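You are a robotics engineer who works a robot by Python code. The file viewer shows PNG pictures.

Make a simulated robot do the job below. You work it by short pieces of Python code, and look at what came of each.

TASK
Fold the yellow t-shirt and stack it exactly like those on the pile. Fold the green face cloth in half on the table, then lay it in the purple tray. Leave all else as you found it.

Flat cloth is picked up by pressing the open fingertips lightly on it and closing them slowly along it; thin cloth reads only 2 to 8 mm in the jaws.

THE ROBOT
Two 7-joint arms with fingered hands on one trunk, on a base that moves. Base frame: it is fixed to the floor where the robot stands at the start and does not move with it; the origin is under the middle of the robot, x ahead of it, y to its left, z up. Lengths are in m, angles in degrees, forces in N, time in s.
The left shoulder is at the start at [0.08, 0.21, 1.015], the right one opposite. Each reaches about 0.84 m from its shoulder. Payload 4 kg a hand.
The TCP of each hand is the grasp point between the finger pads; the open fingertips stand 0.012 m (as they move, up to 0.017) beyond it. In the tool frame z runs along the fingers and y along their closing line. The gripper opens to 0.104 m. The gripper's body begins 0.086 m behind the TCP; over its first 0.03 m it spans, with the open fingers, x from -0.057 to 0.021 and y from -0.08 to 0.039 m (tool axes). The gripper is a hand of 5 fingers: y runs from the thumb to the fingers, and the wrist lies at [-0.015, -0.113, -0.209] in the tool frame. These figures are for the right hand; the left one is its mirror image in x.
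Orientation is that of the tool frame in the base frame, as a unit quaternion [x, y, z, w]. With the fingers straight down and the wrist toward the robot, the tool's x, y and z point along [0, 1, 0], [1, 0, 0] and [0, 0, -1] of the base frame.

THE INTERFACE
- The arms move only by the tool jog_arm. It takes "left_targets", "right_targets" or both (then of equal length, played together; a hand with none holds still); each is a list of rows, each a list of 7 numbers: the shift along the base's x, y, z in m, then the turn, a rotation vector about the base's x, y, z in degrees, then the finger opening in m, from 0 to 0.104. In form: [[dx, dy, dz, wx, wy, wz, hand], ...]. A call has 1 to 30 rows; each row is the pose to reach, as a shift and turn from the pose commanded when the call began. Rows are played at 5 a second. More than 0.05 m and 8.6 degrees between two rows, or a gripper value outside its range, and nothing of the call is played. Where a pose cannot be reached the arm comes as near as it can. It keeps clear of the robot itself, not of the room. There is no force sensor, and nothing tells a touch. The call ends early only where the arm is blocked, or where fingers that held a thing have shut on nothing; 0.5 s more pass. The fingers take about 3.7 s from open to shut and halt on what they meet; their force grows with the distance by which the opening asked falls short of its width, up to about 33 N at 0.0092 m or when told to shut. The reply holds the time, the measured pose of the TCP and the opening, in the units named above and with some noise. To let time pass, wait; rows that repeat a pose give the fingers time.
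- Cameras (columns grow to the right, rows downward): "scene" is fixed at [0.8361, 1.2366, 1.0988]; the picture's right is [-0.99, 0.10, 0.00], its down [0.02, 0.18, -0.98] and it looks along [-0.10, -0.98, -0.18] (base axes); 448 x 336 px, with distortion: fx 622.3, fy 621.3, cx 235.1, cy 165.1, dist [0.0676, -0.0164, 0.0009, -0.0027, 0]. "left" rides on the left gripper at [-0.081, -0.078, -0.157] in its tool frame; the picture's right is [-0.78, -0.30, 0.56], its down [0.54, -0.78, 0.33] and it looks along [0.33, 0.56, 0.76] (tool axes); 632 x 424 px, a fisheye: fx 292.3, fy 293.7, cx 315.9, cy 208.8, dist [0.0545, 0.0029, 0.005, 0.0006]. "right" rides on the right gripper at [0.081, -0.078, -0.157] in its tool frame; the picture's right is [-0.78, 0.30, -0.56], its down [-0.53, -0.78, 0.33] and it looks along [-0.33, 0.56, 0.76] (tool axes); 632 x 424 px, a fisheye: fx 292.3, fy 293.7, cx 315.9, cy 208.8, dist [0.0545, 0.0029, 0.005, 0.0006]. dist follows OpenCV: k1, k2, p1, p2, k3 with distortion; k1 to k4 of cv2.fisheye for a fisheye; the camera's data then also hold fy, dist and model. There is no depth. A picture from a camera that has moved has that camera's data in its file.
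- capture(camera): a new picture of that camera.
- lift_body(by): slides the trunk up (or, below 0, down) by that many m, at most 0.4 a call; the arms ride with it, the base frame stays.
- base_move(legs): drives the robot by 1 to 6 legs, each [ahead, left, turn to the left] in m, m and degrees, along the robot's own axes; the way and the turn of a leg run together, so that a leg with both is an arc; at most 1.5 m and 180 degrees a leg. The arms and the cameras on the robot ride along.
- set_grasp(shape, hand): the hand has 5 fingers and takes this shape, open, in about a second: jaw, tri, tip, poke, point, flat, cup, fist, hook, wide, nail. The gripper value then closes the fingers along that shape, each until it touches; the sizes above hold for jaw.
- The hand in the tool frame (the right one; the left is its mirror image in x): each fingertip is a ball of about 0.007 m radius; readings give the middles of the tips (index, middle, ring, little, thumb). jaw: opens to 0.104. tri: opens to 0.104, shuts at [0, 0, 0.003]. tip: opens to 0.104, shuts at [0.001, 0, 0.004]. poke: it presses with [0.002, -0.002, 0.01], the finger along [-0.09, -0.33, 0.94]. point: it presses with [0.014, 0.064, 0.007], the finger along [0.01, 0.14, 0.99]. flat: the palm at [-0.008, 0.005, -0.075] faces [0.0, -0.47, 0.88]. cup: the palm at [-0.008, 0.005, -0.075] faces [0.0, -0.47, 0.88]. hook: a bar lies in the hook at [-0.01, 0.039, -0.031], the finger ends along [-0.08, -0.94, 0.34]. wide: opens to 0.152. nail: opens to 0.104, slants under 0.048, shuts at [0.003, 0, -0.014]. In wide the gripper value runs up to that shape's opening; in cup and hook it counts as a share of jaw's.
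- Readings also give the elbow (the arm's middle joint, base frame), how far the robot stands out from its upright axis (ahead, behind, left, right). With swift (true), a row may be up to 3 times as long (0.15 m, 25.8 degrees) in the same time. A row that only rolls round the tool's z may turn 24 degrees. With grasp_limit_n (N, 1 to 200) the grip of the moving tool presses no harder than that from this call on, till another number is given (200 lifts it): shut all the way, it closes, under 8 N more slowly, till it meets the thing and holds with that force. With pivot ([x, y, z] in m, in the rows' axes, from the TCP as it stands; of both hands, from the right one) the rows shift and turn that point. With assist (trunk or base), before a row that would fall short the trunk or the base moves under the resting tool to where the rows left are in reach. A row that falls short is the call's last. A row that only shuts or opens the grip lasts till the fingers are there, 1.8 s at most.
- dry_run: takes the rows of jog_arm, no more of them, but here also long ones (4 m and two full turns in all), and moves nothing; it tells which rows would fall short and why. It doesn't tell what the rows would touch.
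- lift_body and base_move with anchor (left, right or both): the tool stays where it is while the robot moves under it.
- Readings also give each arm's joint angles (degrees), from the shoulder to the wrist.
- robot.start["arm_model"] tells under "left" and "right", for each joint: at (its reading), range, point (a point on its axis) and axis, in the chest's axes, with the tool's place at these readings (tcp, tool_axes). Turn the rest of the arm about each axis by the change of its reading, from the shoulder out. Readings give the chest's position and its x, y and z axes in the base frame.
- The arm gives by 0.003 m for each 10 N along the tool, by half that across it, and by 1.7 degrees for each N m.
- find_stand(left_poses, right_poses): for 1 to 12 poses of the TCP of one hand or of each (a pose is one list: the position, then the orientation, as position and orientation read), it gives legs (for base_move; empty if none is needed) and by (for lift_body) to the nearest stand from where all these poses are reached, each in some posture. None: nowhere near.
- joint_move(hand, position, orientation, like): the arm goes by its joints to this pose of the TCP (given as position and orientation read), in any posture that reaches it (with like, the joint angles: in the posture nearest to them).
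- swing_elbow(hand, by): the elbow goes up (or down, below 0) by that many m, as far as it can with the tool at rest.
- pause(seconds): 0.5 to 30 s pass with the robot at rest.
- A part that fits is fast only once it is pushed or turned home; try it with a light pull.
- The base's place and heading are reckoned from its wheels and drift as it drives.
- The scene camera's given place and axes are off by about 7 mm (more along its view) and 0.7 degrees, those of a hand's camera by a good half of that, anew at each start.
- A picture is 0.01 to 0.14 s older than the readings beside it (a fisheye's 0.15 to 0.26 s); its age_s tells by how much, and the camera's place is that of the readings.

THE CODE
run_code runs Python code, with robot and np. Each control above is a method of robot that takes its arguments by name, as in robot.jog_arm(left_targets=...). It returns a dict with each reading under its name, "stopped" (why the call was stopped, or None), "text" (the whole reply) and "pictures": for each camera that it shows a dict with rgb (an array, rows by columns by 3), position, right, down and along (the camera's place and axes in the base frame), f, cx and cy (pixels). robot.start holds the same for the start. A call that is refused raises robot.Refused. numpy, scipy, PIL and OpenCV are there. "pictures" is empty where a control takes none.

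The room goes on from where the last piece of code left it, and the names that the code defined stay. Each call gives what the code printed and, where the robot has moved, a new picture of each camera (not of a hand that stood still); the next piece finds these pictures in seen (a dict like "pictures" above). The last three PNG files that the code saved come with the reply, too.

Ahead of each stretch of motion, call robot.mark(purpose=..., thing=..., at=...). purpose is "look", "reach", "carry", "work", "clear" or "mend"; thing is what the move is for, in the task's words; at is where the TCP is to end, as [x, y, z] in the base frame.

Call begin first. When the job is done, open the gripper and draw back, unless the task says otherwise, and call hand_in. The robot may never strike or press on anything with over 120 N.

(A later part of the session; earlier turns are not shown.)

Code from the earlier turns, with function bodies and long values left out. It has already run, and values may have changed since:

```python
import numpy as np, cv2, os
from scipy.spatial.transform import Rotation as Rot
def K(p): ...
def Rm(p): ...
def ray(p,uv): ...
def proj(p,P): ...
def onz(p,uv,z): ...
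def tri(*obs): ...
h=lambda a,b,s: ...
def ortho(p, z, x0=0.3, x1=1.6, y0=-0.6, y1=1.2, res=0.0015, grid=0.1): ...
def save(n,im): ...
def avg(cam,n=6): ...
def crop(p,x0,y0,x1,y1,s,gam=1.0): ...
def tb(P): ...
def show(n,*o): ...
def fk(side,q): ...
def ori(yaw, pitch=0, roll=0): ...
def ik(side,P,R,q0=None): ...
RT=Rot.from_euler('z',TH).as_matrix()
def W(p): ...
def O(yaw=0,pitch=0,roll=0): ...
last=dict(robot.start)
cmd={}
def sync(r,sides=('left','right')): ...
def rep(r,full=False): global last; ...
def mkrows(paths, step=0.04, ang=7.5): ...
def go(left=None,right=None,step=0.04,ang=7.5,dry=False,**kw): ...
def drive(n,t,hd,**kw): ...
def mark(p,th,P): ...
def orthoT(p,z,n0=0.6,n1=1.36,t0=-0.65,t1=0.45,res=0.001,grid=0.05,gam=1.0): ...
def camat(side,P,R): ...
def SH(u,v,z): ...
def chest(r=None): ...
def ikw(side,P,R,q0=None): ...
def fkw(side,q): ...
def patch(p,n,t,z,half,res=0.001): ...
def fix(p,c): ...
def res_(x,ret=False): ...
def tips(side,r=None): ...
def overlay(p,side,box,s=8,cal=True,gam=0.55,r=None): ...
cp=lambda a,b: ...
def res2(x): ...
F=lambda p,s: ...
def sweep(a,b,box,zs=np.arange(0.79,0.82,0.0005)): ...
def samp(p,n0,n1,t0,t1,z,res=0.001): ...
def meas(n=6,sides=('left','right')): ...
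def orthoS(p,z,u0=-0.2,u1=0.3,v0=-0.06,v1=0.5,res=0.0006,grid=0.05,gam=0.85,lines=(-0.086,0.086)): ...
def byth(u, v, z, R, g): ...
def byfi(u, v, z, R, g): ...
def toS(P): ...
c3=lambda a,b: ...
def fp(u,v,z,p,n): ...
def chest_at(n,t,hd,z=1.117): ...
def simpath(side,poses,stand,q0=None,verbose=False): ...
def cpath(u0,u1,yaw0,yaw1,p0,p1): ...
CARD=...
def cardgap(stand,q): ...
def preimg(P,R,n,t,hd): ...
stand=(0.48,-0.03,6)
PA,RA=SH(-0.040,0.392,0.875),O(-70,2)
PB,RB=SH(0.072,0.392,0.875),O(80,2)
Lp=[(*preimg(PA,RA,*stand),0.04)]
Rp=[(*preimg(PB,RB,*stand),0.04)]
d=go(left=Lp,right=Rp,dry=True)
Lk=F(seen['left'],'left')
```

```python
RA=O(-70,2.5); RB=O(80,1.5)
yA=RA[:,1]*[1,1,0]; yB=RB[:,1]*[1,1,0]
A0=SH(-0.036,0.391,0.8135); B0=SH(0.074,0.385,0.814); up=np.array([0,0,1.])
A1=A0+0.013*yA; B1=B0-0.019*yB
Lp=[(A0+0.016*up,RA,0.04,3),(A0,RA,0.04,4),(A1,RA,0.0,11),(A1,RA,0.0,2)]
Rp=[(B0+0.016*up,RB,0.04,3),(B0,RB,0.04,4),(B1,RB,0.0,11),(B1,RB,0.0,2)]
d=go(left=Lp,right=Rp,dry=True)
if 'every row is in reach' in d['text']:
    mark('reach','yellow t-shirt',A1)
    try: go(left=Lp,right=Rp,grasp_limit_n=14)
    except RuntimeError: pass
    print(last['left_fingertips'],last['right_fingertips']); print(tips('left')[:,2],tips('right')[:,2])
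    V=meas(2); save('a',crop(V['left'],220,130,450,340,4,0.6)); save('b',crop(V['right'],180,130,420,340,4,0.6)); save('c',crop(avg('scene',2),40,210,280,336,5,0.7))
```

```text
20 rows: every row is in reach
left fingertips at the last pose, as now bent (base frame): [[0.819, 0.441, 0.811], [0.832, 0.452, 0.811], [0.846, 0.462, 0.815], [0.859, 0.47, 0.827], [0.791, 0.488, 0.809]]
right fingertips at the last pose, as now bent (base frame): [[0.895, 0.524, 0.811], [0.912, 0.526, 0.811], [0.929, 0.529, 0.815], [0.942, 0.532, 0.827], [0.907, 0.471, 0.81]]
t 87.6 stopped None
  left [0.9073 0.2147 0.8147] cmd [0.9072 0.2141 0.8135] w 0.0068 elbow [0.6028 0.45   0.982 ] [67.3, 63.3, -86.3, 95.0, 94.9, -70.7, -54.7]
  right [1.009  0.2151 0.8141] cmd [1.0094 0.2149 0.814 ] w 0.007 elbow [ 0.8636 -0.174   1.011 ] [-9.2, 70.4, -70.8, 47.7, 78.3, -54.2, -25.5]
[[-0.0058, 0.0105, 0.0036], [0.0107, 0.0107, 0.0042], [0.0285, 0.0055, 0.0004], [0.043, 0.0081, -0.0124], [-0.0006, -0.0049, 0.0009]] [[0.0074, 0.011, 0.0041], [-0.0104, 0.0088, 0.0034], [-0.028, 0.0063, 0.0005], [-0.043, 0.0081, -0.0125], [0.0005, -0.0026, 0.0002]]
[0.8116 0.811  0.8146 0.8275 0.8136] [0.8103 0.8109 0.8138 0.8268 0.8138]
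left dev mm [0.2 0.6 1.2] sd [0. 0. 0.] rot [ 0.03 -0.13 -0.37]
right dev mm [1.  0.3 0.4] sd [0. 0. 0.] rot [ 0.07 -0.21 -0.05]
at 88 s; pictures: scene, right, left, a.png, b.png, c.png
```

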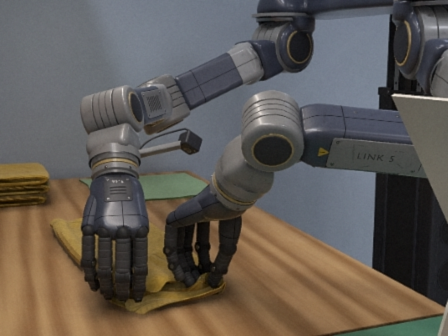

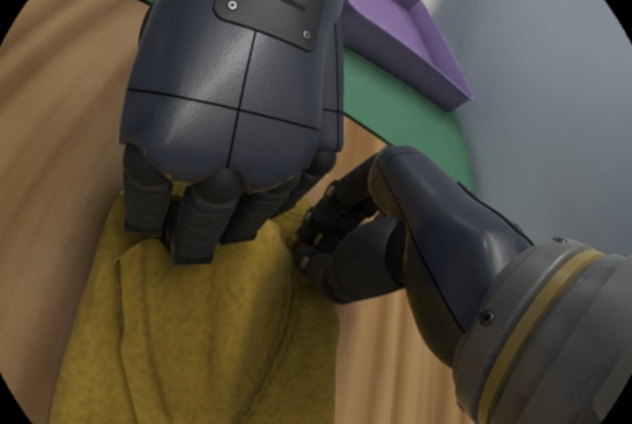

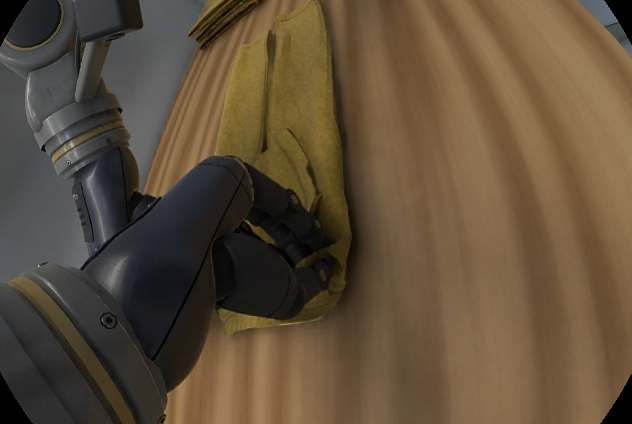

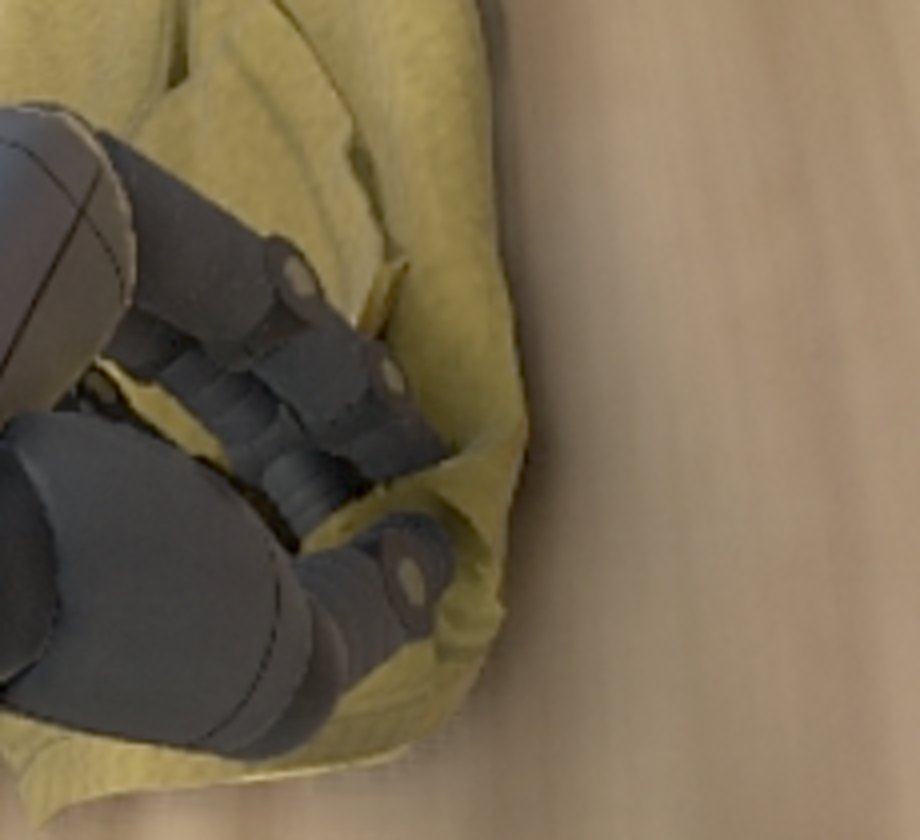

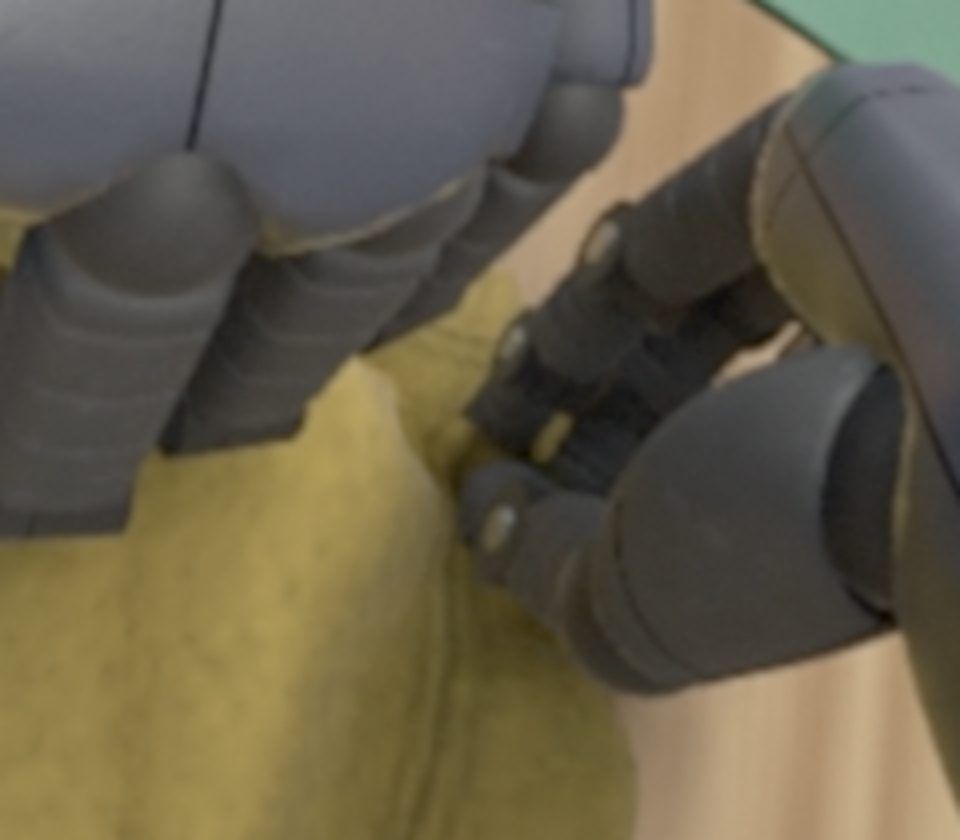

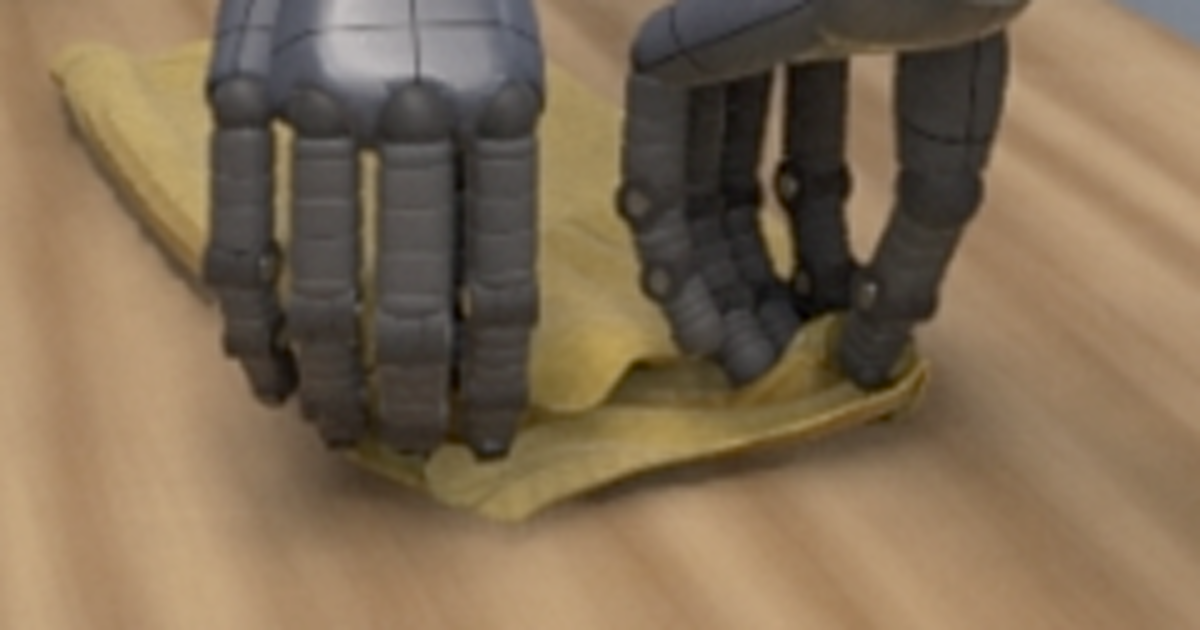

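```python
a1=toS(A1); b1=toS(B1); print(a1,b1)
def fold2(dv,z,p,n,g=0,sp=0.0):
    du=0.04*dv
    Rr=Rot.from_rotvec(np.radians(p)*W([np.cos(np.radians(4.6)),np.sin(np.radians(4.6)),0])).as_matrix()
    return (SH(a1[0]+du-sp,a1[1]+dv,z),Rr@RA,g,n),(SH(b1[0]+du+sp,b1[1]+dv,z),Rr@RB,g,n)
ws=[fold2(-0.008,0.835,0,2),fold2(-0.032,0.875,2,2,sp=0.002),fold2(-0.072,0.917,5,3,sp=0.003),fold2(-0.135,0.947,9,3,sp=0.003)]
Lp=[w[0] for w in ws]; Rp=[w[1] for w in ws]
print(tb(Lp[-1][1][:,2]),tb(Rp[-1][1][:,2]))
d=go(left=Lp,right=Rp,dry=True)
if 'every row is in reach' in d['text']:
    mark('work','yellow t-shirt',Lp[-1][0]); go(left=Lp,right=Rp)
    V=meas(2); save('a',orthoS(V['left'],0.81)); save('c',crop(avg('scene',2),20,130,300,336,4,0.7))
```

```text
[-0.0331  0.3784  0.8135] [0.0685 0.3668 0.814 ]
[ 0.0023  0.1153 -0.9933] [-0.008   0.1813 -0.9834]
10 rows: every row is in reach
left fingertips at the last pose, as now bent (base frame): [[0.855, 0.329, 0.942], [0.869, 0.339, 0.942], [0.879, 0.353, 0.947], [0.893, 0.358, 0.96], [0.85, 0.343, 0.946]]
right fingertips at the last pose, as now bent (base frame): [[0.948, 0.383, 0.945], [0.966, 0.384, 0.945], [0.983, 0.381, 0.947], [0.999, 0.383, 0.958], [0.955, 0.37, 0.945]]
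t 90.6 stopped None
  left [0.915  0.0789 0.9473] cmd [0.9151 0.0791 0.947 ] w 0.0063 elbow [0.7398 0.4159 1.095 ] [39.7, 86.5, -76.1, 102.0, 94.8, -73.8, -15.1]
  right [1.0229 0.0805 0.9472] cmd [1.0232 0.0806 0.947 ] w 0.003 elbow [ 0.8636 -0.3088  1.029 ] [18.5, 74.4, -64.4, 74.0, 88.5, -66.7, -26.0]
left dev mm [ 0.1 -0.5  0.3] sd [0.  0.2 0. ] rot [ 0.05 -0.06 -0.12]
right dev mm [ 1.3 -0.6  0. ] sd [0. 0. 0.] rot [-0.15 -0.4  -0.34]
at 91 s; pictures: scene, right, left, a.png, c.png
```

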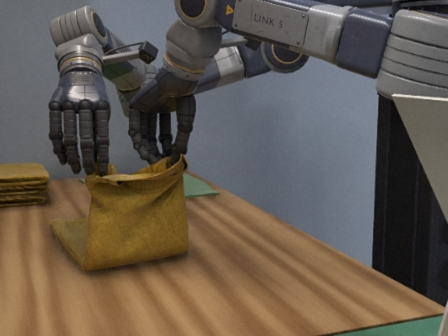

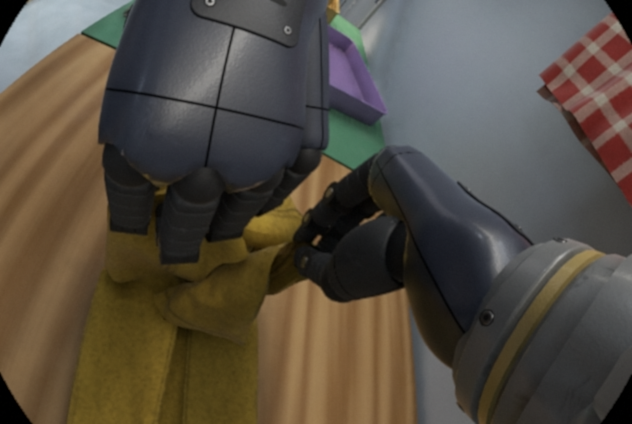

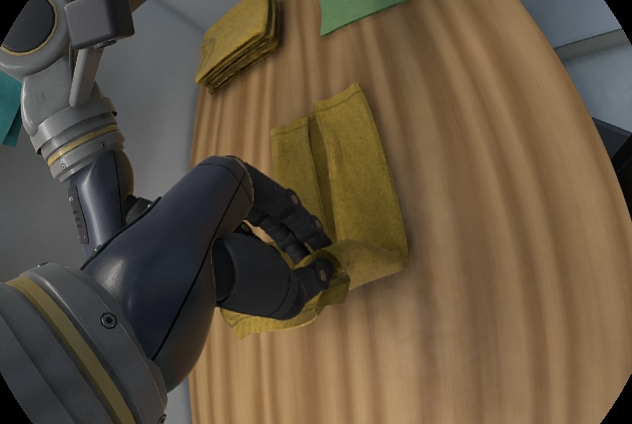

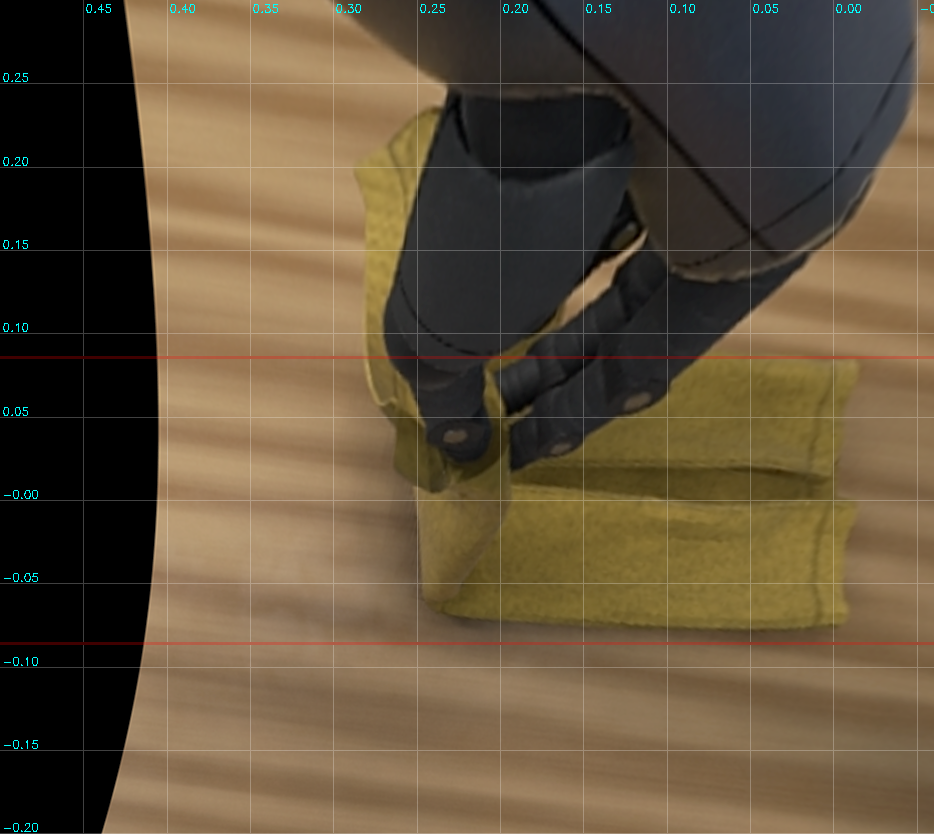

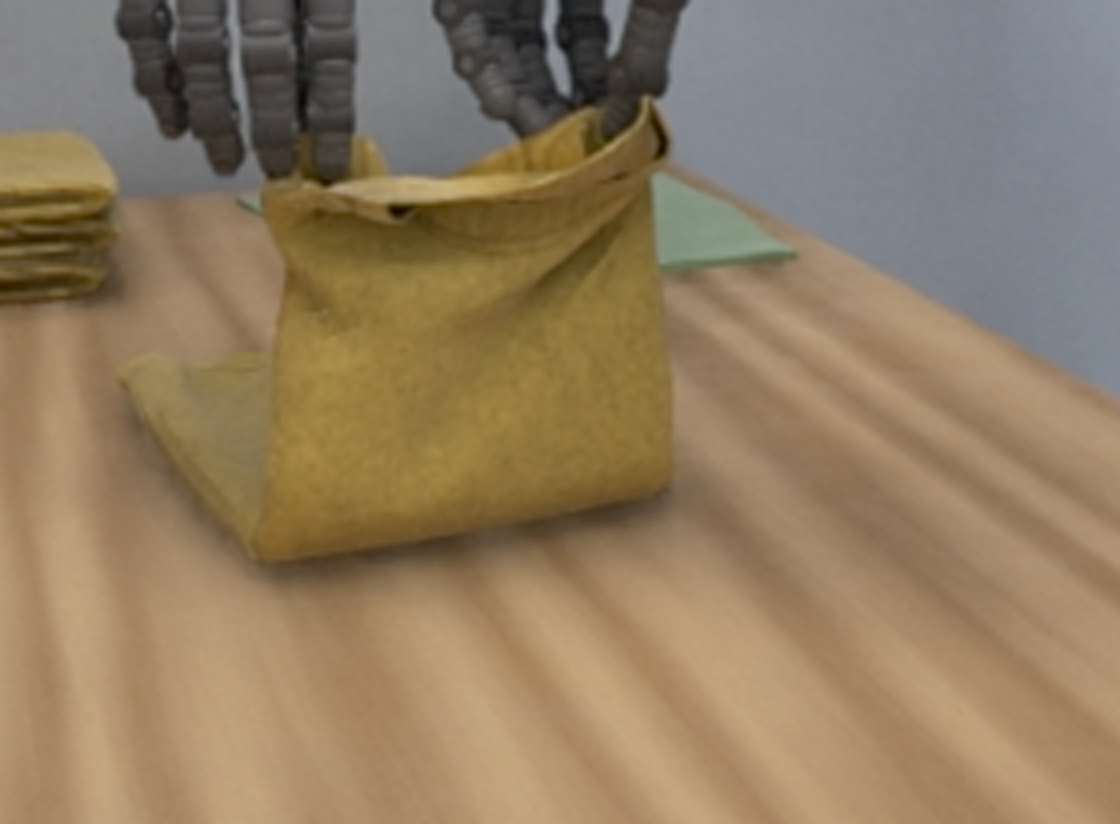

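```python
ws=[fold2(-0.175,0.953,13,2,sp=0.003),fold2(-0.225,0.942,18,2,sp=0.003),fold2(-0.272,0.912,23,3,sp=0.003)]
Lp=[w[0] for w in ws]; Rp=[w[1] for w in ws]
d=go(left=Lp,right=Rp,dry=True)
if 'every row is in reach' in d['text']:
    mark('work','yellow t-shirt',Lp[-1][0]); go(left=Lp,right=Rp)
    V=meas(2); Sc=avg('scene',2); save('a',orthoS(V['left'],0.81)); save('b',orthoS(F(Sc,'scene'),0.808)); save('c',crop(Sc,20,130,300,336,4,0.7))
```

```text
7 rows: every row is in reach
left fingertips at the last pose, as now bent (base frame): [[0.905, 0.202, 0.904], [0.918, 0.212, 0.906], [0.929, 0.225, 0.912], [0.944, 0.228, 0.925], [0.9, 0.216, 0.913]]
right fingertips at the last pose, as now bent (base frame): [[0.998, 0.255, 0.913], [1.016, 0.255, 0.911], [1.033, 0.253, 0.911], [1.05, 0.251, 0.921], [1.005, 0.243, 0.91]]
t 94.0 stopped None
  left [ 0.9266 -0.0587  0.9116] cmd [ 0.9261 -0.0576  0.912 ] w 0.0063 elbow [0.8352 0.2649 1.133 ] [5.0, 93.1, -87.1, 84.0, 86.1, -76.1, 1.6]
  right [ 1.0343 -0.0563  0.9123] cmd [ 1.0343 -0.0561  0.912 ] w 0.003 elbow [ 0.7857 -0.3835  0.951 ] [40.0, 58.4, -57.9, 76.3, 100.1, -73.5, -50.7]
left dev mm [ 0.6 -0.8 -0.3] sd [0. 0. 0.] rot [ 0.1   0.07 -0.14]
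right dev mm [ 1.6 -0.5  0.1] sd [0. 0. 0.] rot [-0.24  0.06 -0.07]
at 94 s; pictures: scene, right, left, a.png, b.png, c.png
```

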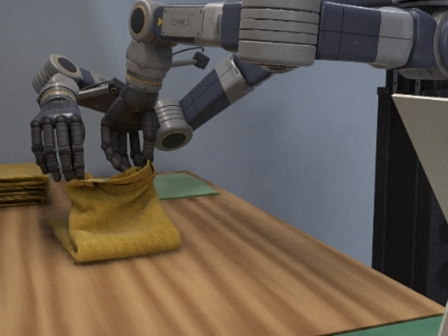

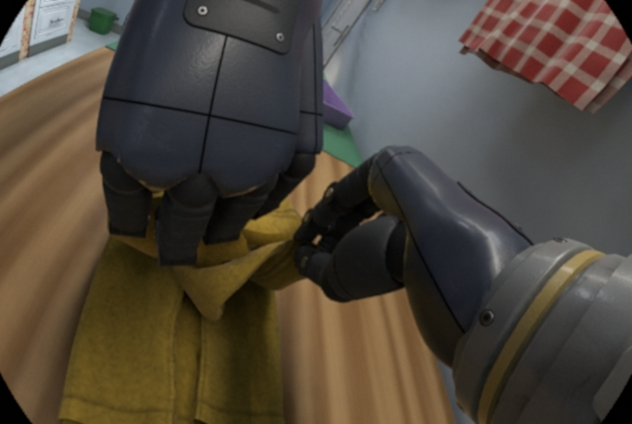

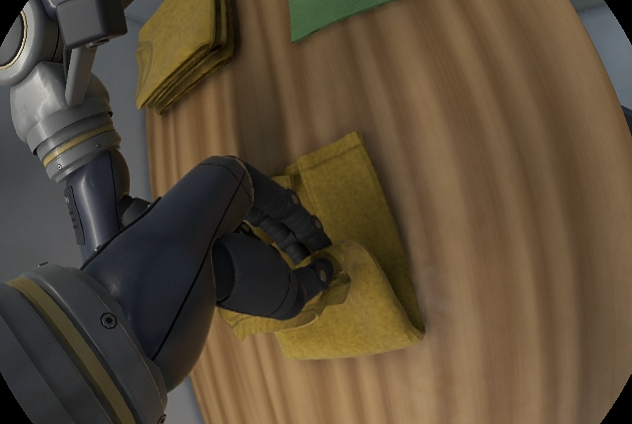

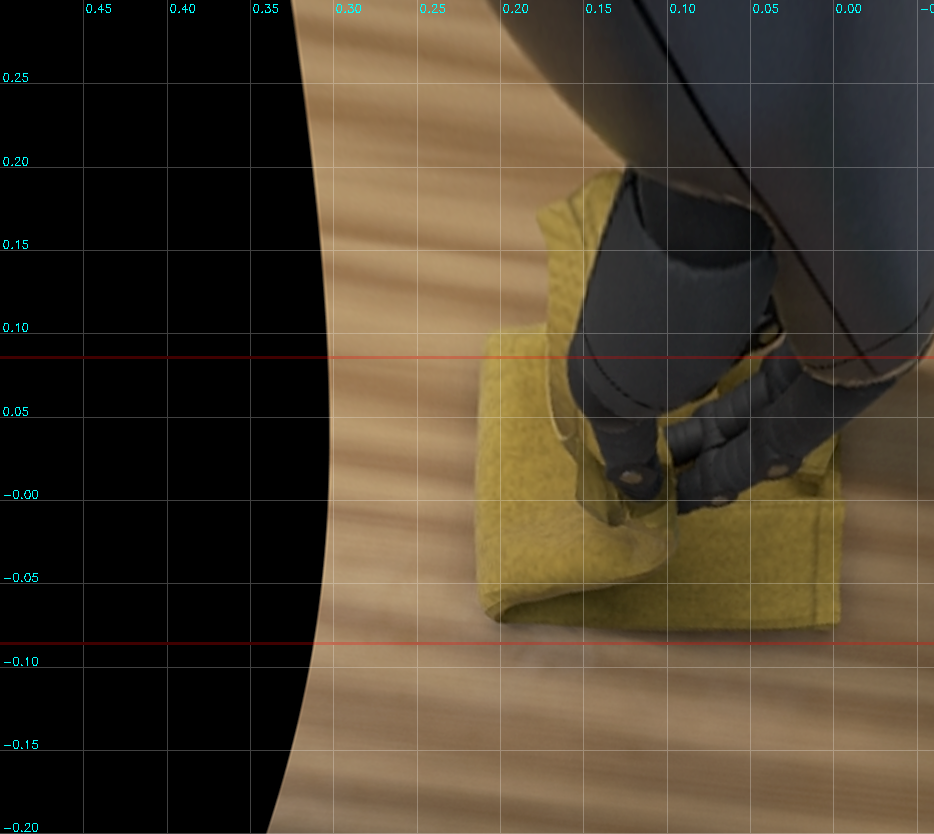

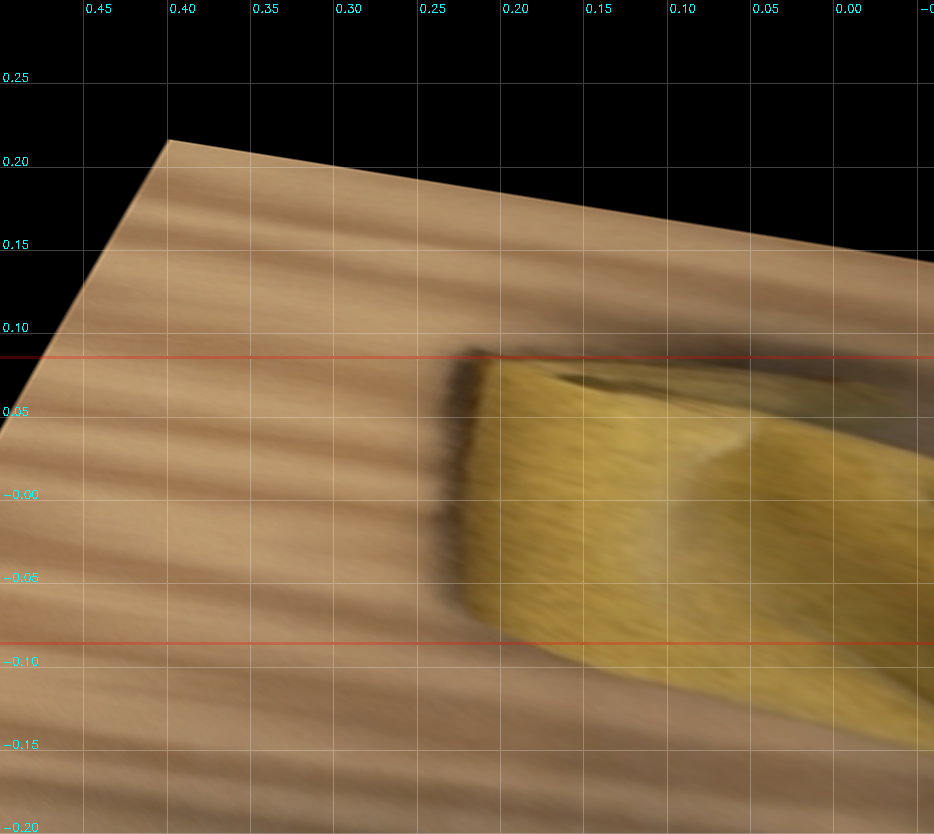

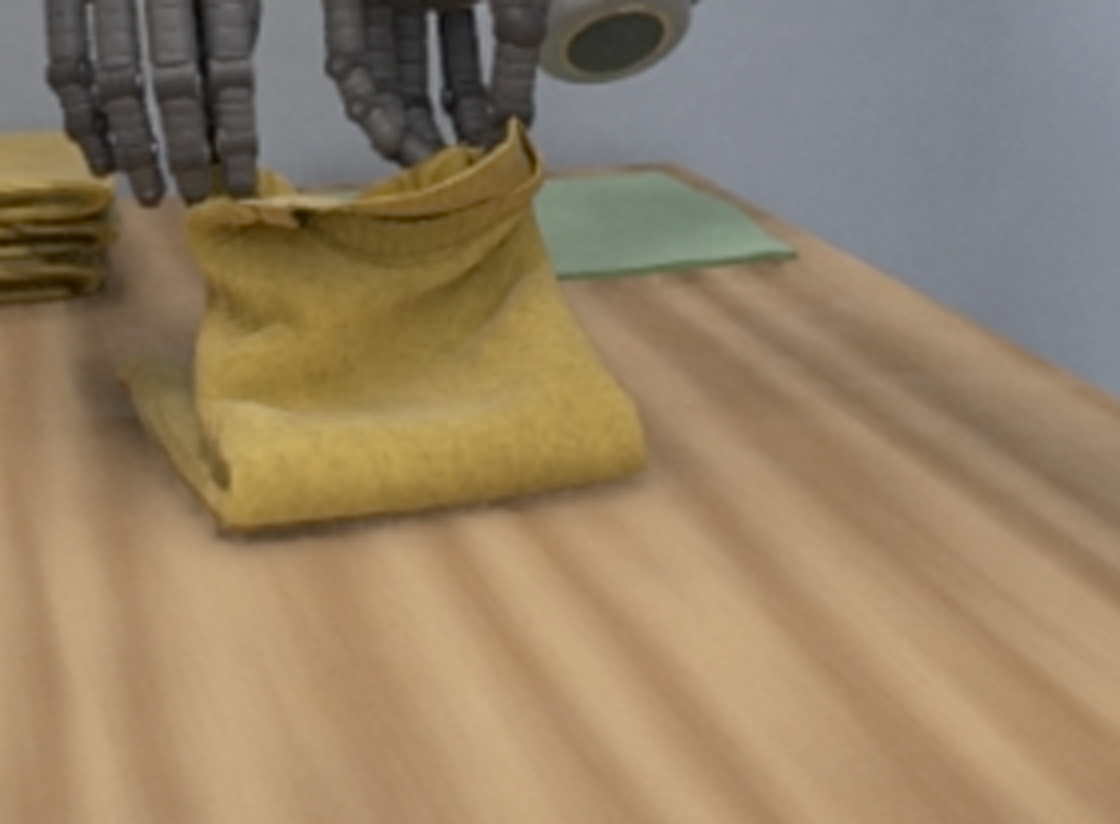

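```python
mark('work','yellow t-shirt',fold2(-0.337,0.838,22,1)[0][0])
r=robot.swing_elbow(hand='right',by=0.07); rep(r)
ws=[fold2(-0.305,0.884,24,2,sp=0.003),fold2(-0.328,0.856,24,2,sp=0.003),fold2(-0.338,0.838,24,2,sp=0.003),fold2(-0.346,0.841,22,6,g=0.032,sp=0.003)]
Lp=[w[0] for w in ws]; Rp=[w[1] for w in ws]
d=go(left=Lp,right=Rp,dry=True)
if 'every row is in reach' in d['text']:
    go(left=Lp,right=Rp)
    V=meas(2); Sc=avg('scene',2); save('a',orthoS(V['left'],0.82,-0.14,0.16,-0.08,0.26,0.0004,0.02)); save('b',orthoS(V['right'],0.82,-0.14,0.16,-0.08,0.26,0.0004,0.02)); save('c',crop(Sc,20,150,240,300,5,0.7))
```

```text
t 95.0 stopped None
  left [ 0.9268 -0.0591  0.9118] cmd [ 0.9261 -0.0576  0.912 ] w 0.0063 elbow [0.8352 0.2649 1.133 ] [5.0, 93.1, -87.0, 83.9, 86.2, -76.2, 1.6]
  right [ 1.0348 -0.056   0.9121] cmd [ 1.0343 -0.0561  0.912 ] w 0.003 elbow [ 0.7936 -0.4266  1.019 ] [45.8, 71.7, -78.8, 76.2, 121.0, -59.9, -56.5]
12 rows: every row is in reach
left fingertips at the last pose, as now bent (base frame): [[0.931, 0.134, 0.833], [0.945, 0.143, 0.835], [0.956, 0.156, 0.841], [0.971, 0.159, 0.854], [0.927, 0.147, 0.841]]
right fingertips at the last pose, as now bent (base frame): [[1.025, 0.186, 0.842], [1.043, 0.186, 0.84], [1.06, 0.184, 0.84], [1.077, 0.182, 0.85], [1.032, 0.174, 0.839]]
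t 98.7 stopped None
  left [ 0.9327 -0.1321  0.841 ] cmd [ 0.9321 -0.1314  0.841 ] w 0.0321 elbow [0.8445 0.1953 1.095 ] [-8.5, 85.6, -92.2, 71.0, 79.7, -68.9, 3.1]
  right [ 1.0403 -0.1301  0.8409] cmd [ 1.0402 -0.1299  0.841 ] w 0.0312 elbow [ 0.761  -0.4376  0.986 ] [52.2, 64.8, -80.7, 68.2, 121.2, -66.7, -71.4]
left dev mm [ 0.9 -0.3  0.2] sd [0. 0. 0.] rot [ 0.51  0.2  -0.1 ]
right dev mm [ 1.4 -0.6 -0.4] sd [0. 0. 0.] rot [ 0.22 -0.18 -0.18]
at 99 s; pictures: scene, right, left, a.png, b.png, c.png
```

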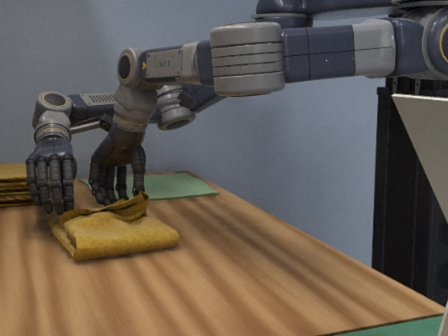

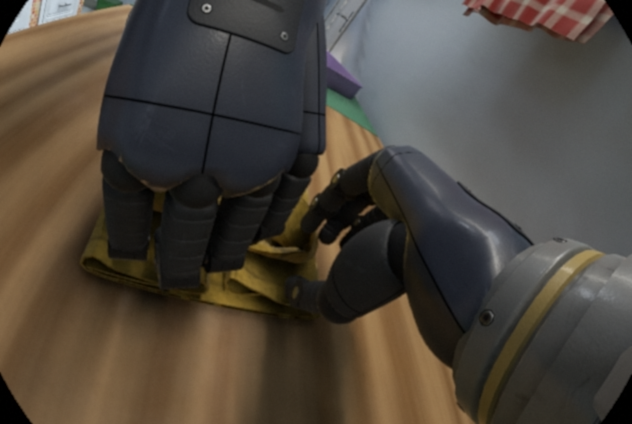

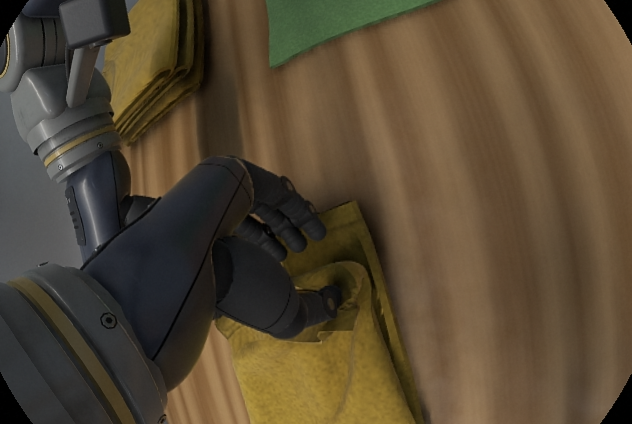

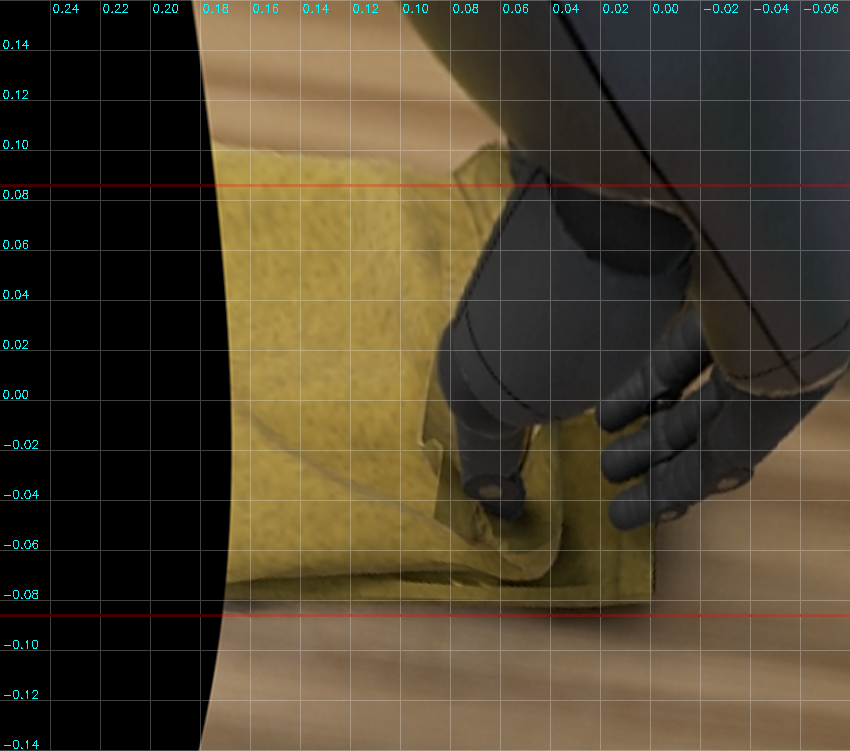

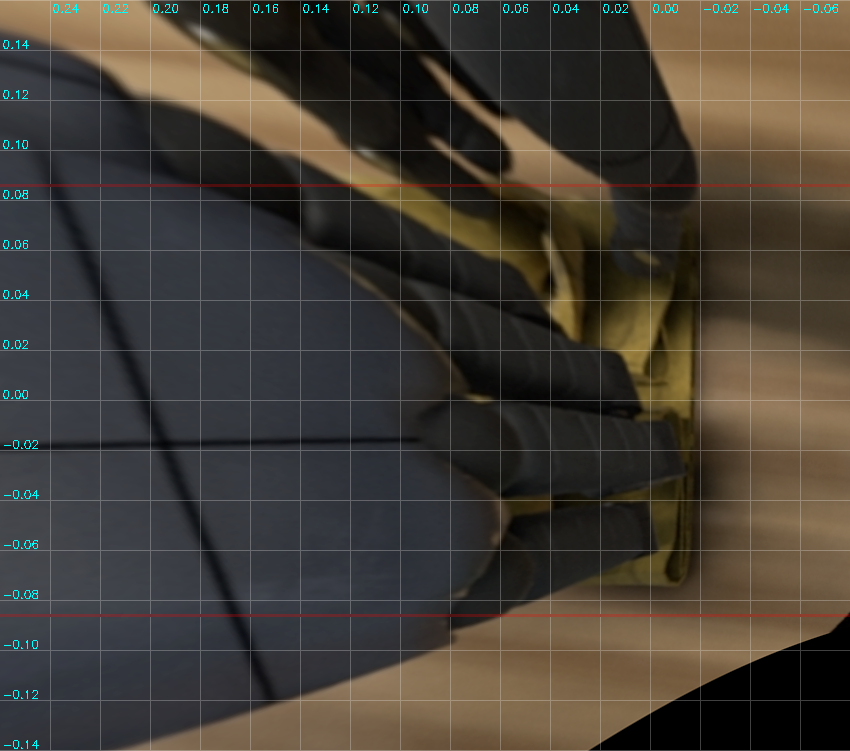

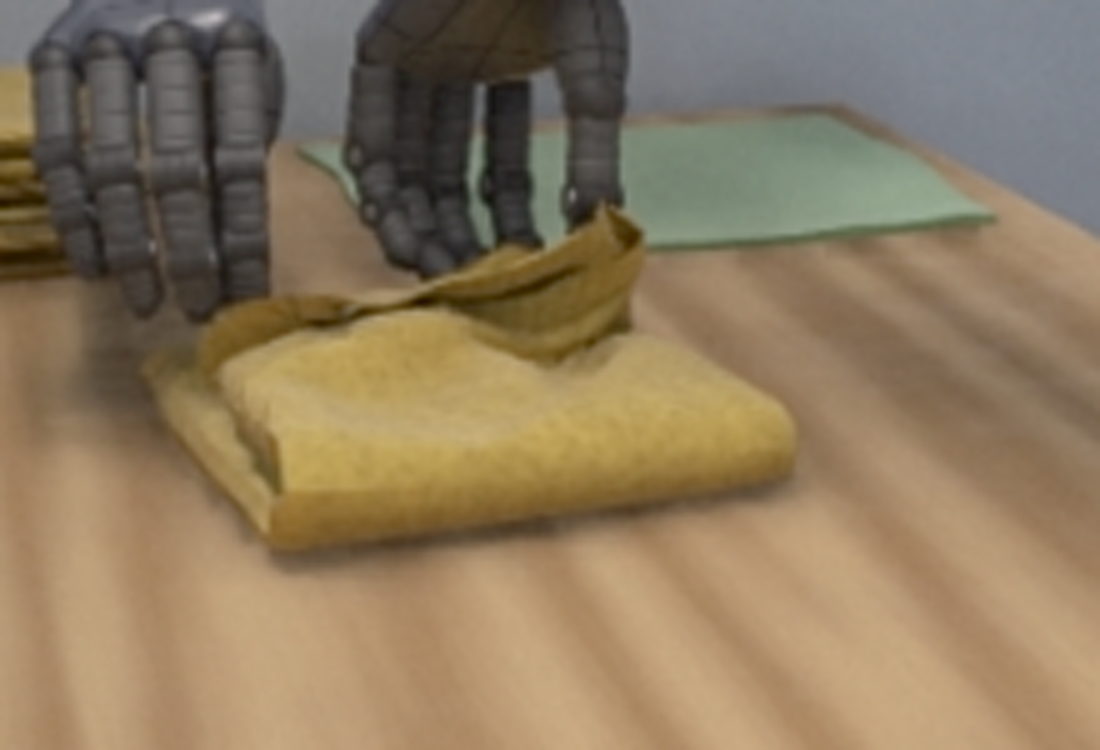

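```python
def onv(p,uv,v):
    d=ray(p,uv); o=p['position']; s0=toS(o); s1=toS(o+d); k=(v-s0[1])/(s1[:,1]-s0[1]); return toS(o+d*k[:,None])
Sf=F(Sc,'scene'); c5=lambda a,b:(20+a/5-.4,150+b/5-.4)
print('bump',onv(Sf,[c5(430,312),c5(260,350),c5(640,335),c5(550,362)],0.10))
print('curl top',onv(Sf,[c5(605,207),c5(400,292),c5(250,300)],0.075))
print('fold',onv(Sf,[c5(280,548),c5(280,440),c5(790,478),c5(770,398)],0.2))
print('tips L',toS(tips('left')),'R',toS(tips('right')))
save('a',crop(V['left'],200,190,440,424,4,0.6)); save('b',crop(V['right'],60,180,360,340,3.5,0.6))
```

```text
bump [[ 0.0076  0.1     0.8459]
 [ 0.062   0.1     0.8404]
 [-0.0636  0.1     0.8291]
 [-0.0321  0.1     0.824 ]]
curl top [[-0.0617  0.075   0.8682]
 [ 0.0095  0.075   0.8472]
 [ 0.058   0.075   0.8505]]
fold [[ 0.0843  0.2     0.8091]
 [ 0.0832  0.2     0.8407]
 [-0.0728  0.2     0.8055]
 [-0.0664  0.2     0.832 ]]
tips L [[-0.0495  0.0106  0.8291]
 [-0.0331  0.0144  0.8322]
 [-0.0163  0.0163  0.8359]
 [-0.002   0.0133  0.8486]
 [-0.0539  0.0544  0.8458]] R [[0.0591 0.0441 0.8461]
 [0.0744 0.0394 0.8447]
 [0.0916 0.0335 0.8474]
 [0.1059 0.0266 0.8585]
 [0.0506 0.0008 0.8286]]
at 99 s; pictures: a.png, b.png
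```

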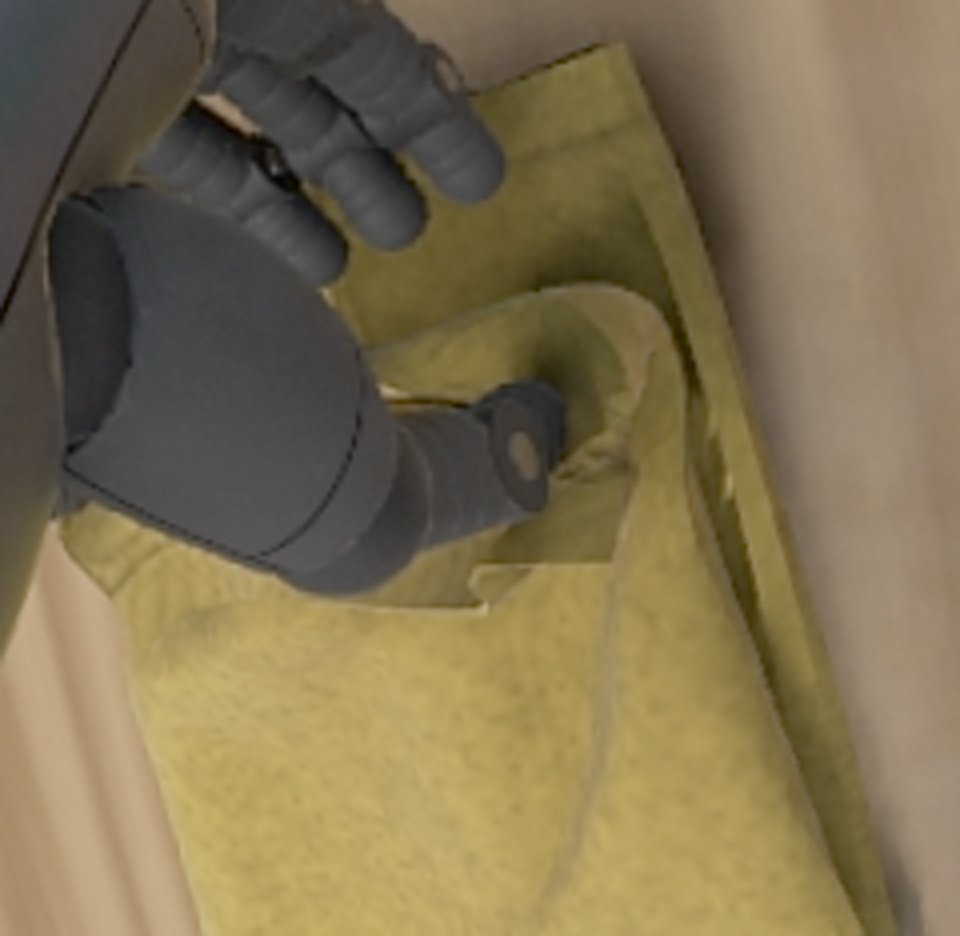

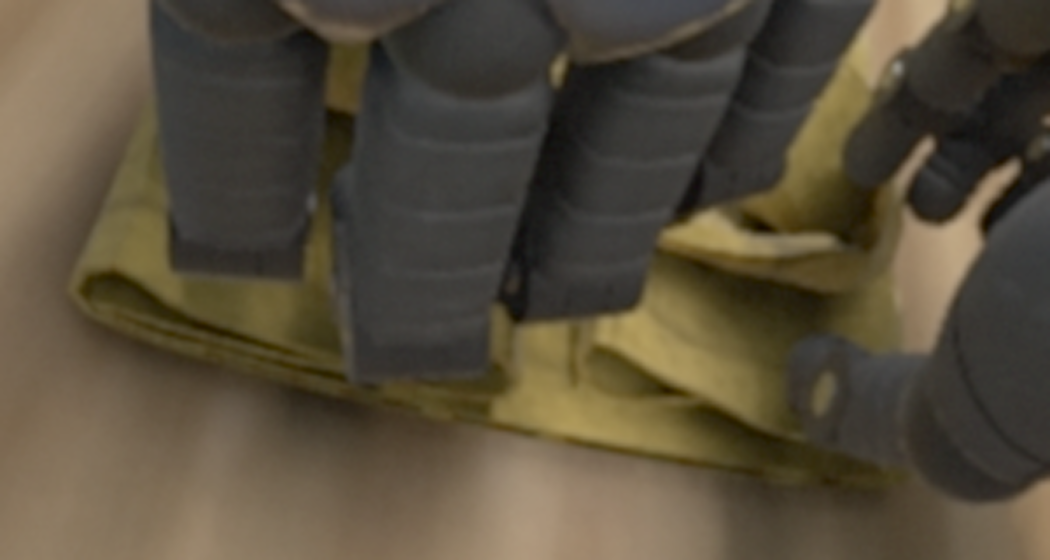

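```python
def br(dv,zl,zr,p,n):
    l,r_=fold2(dv,zl,p,n,g=0.032,sp=0.002); return l,(r_[0]+up*(zr-zl),)+r_[1:]
ws=[br(-0.35,0.882,0.882,14,2),br(-0.315,0.897,0.897,0,2),br(-0.275,0.885,0.888,-13,2),br(-0.270,0.847,0.856,-15,3),br(-0.31,0.845,0.853,-15,3),br(-0.36,0.841,0.846,-15,4),br(-0.42,0.836,0.839,-15,5),br(-0.435,0.89,0.89,-10,2)]
Lp=[w[0] for w in ws]; Rp=[w[1] for w in ws]
d=go(left=Lp,right=Rp,dry=True)
if 'every row is in reach' in d['text']:
    mark('work','yellow t-shirt',Lp[-1][0]); go(left=Lp,right=Rp)
    V=meas(2); Sc=avg('scene',3); save('a',orthoS(V['left'],0.82,-0.14,0.16,-0.08,0.26,0.0004,0.02)); save('b',orthoS(V['right'],0.82,-0.14,0.16,-0.08,0.26,0.0004,0.02)); save('c',crop(Sc,20,150,240,300,5,0.7))
```

```text
23 rows: every row is in reach
left fingertips at the last pose, as now bent (base frame): [[0.973, 0.038, 0.891], [0.987, 0.049, 0.891], [1.0, 0.059, 0.892], [1.013, 0.069, 0.905], [0.95, 0.079, 0.882]]
right fingertips at the last pose, as now bent (base frame): [[1.056, 0.114, 0.882], [1.073, 0.117, 0.883], [1.09, 0.12, 0.888], [1.104, 0.126, 0.9], [1.068, 0.069, 0.89]]
t 103.9 stopped None
  left [ 0.9406 -0.221   0.8899] cmd [ 0.9402 -0.22    0.89  ] w 0.0325 elbow [0.8329 0.2228 1.041 ] [-3.1, 75.9, -81.4, 76.5, 74.8, -45.9, 2.6]
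  right [ 1.0466 -0.219   0.8898] cmd [ 1.0464 -0.2188  0.89  ] w 0.0312 elbow [ 0.7791 -0.4608  1.113 ] [52.7, 89.1, -89.3, 75.4, 110.6, -70.8, -55.8]
left dev mm [ 0.3 -0.9 -0. ] sd [0. 0. 0.] rot [ 0.43  0.19 -0.22]
right dev mm [ 1.9 -0.4  0.2] sd [0. 0. 0.] rot [ 0.01 -0.45 -0.11]
at 104 s; pictures: scene, right, left, a.png, b.png, c.png
```

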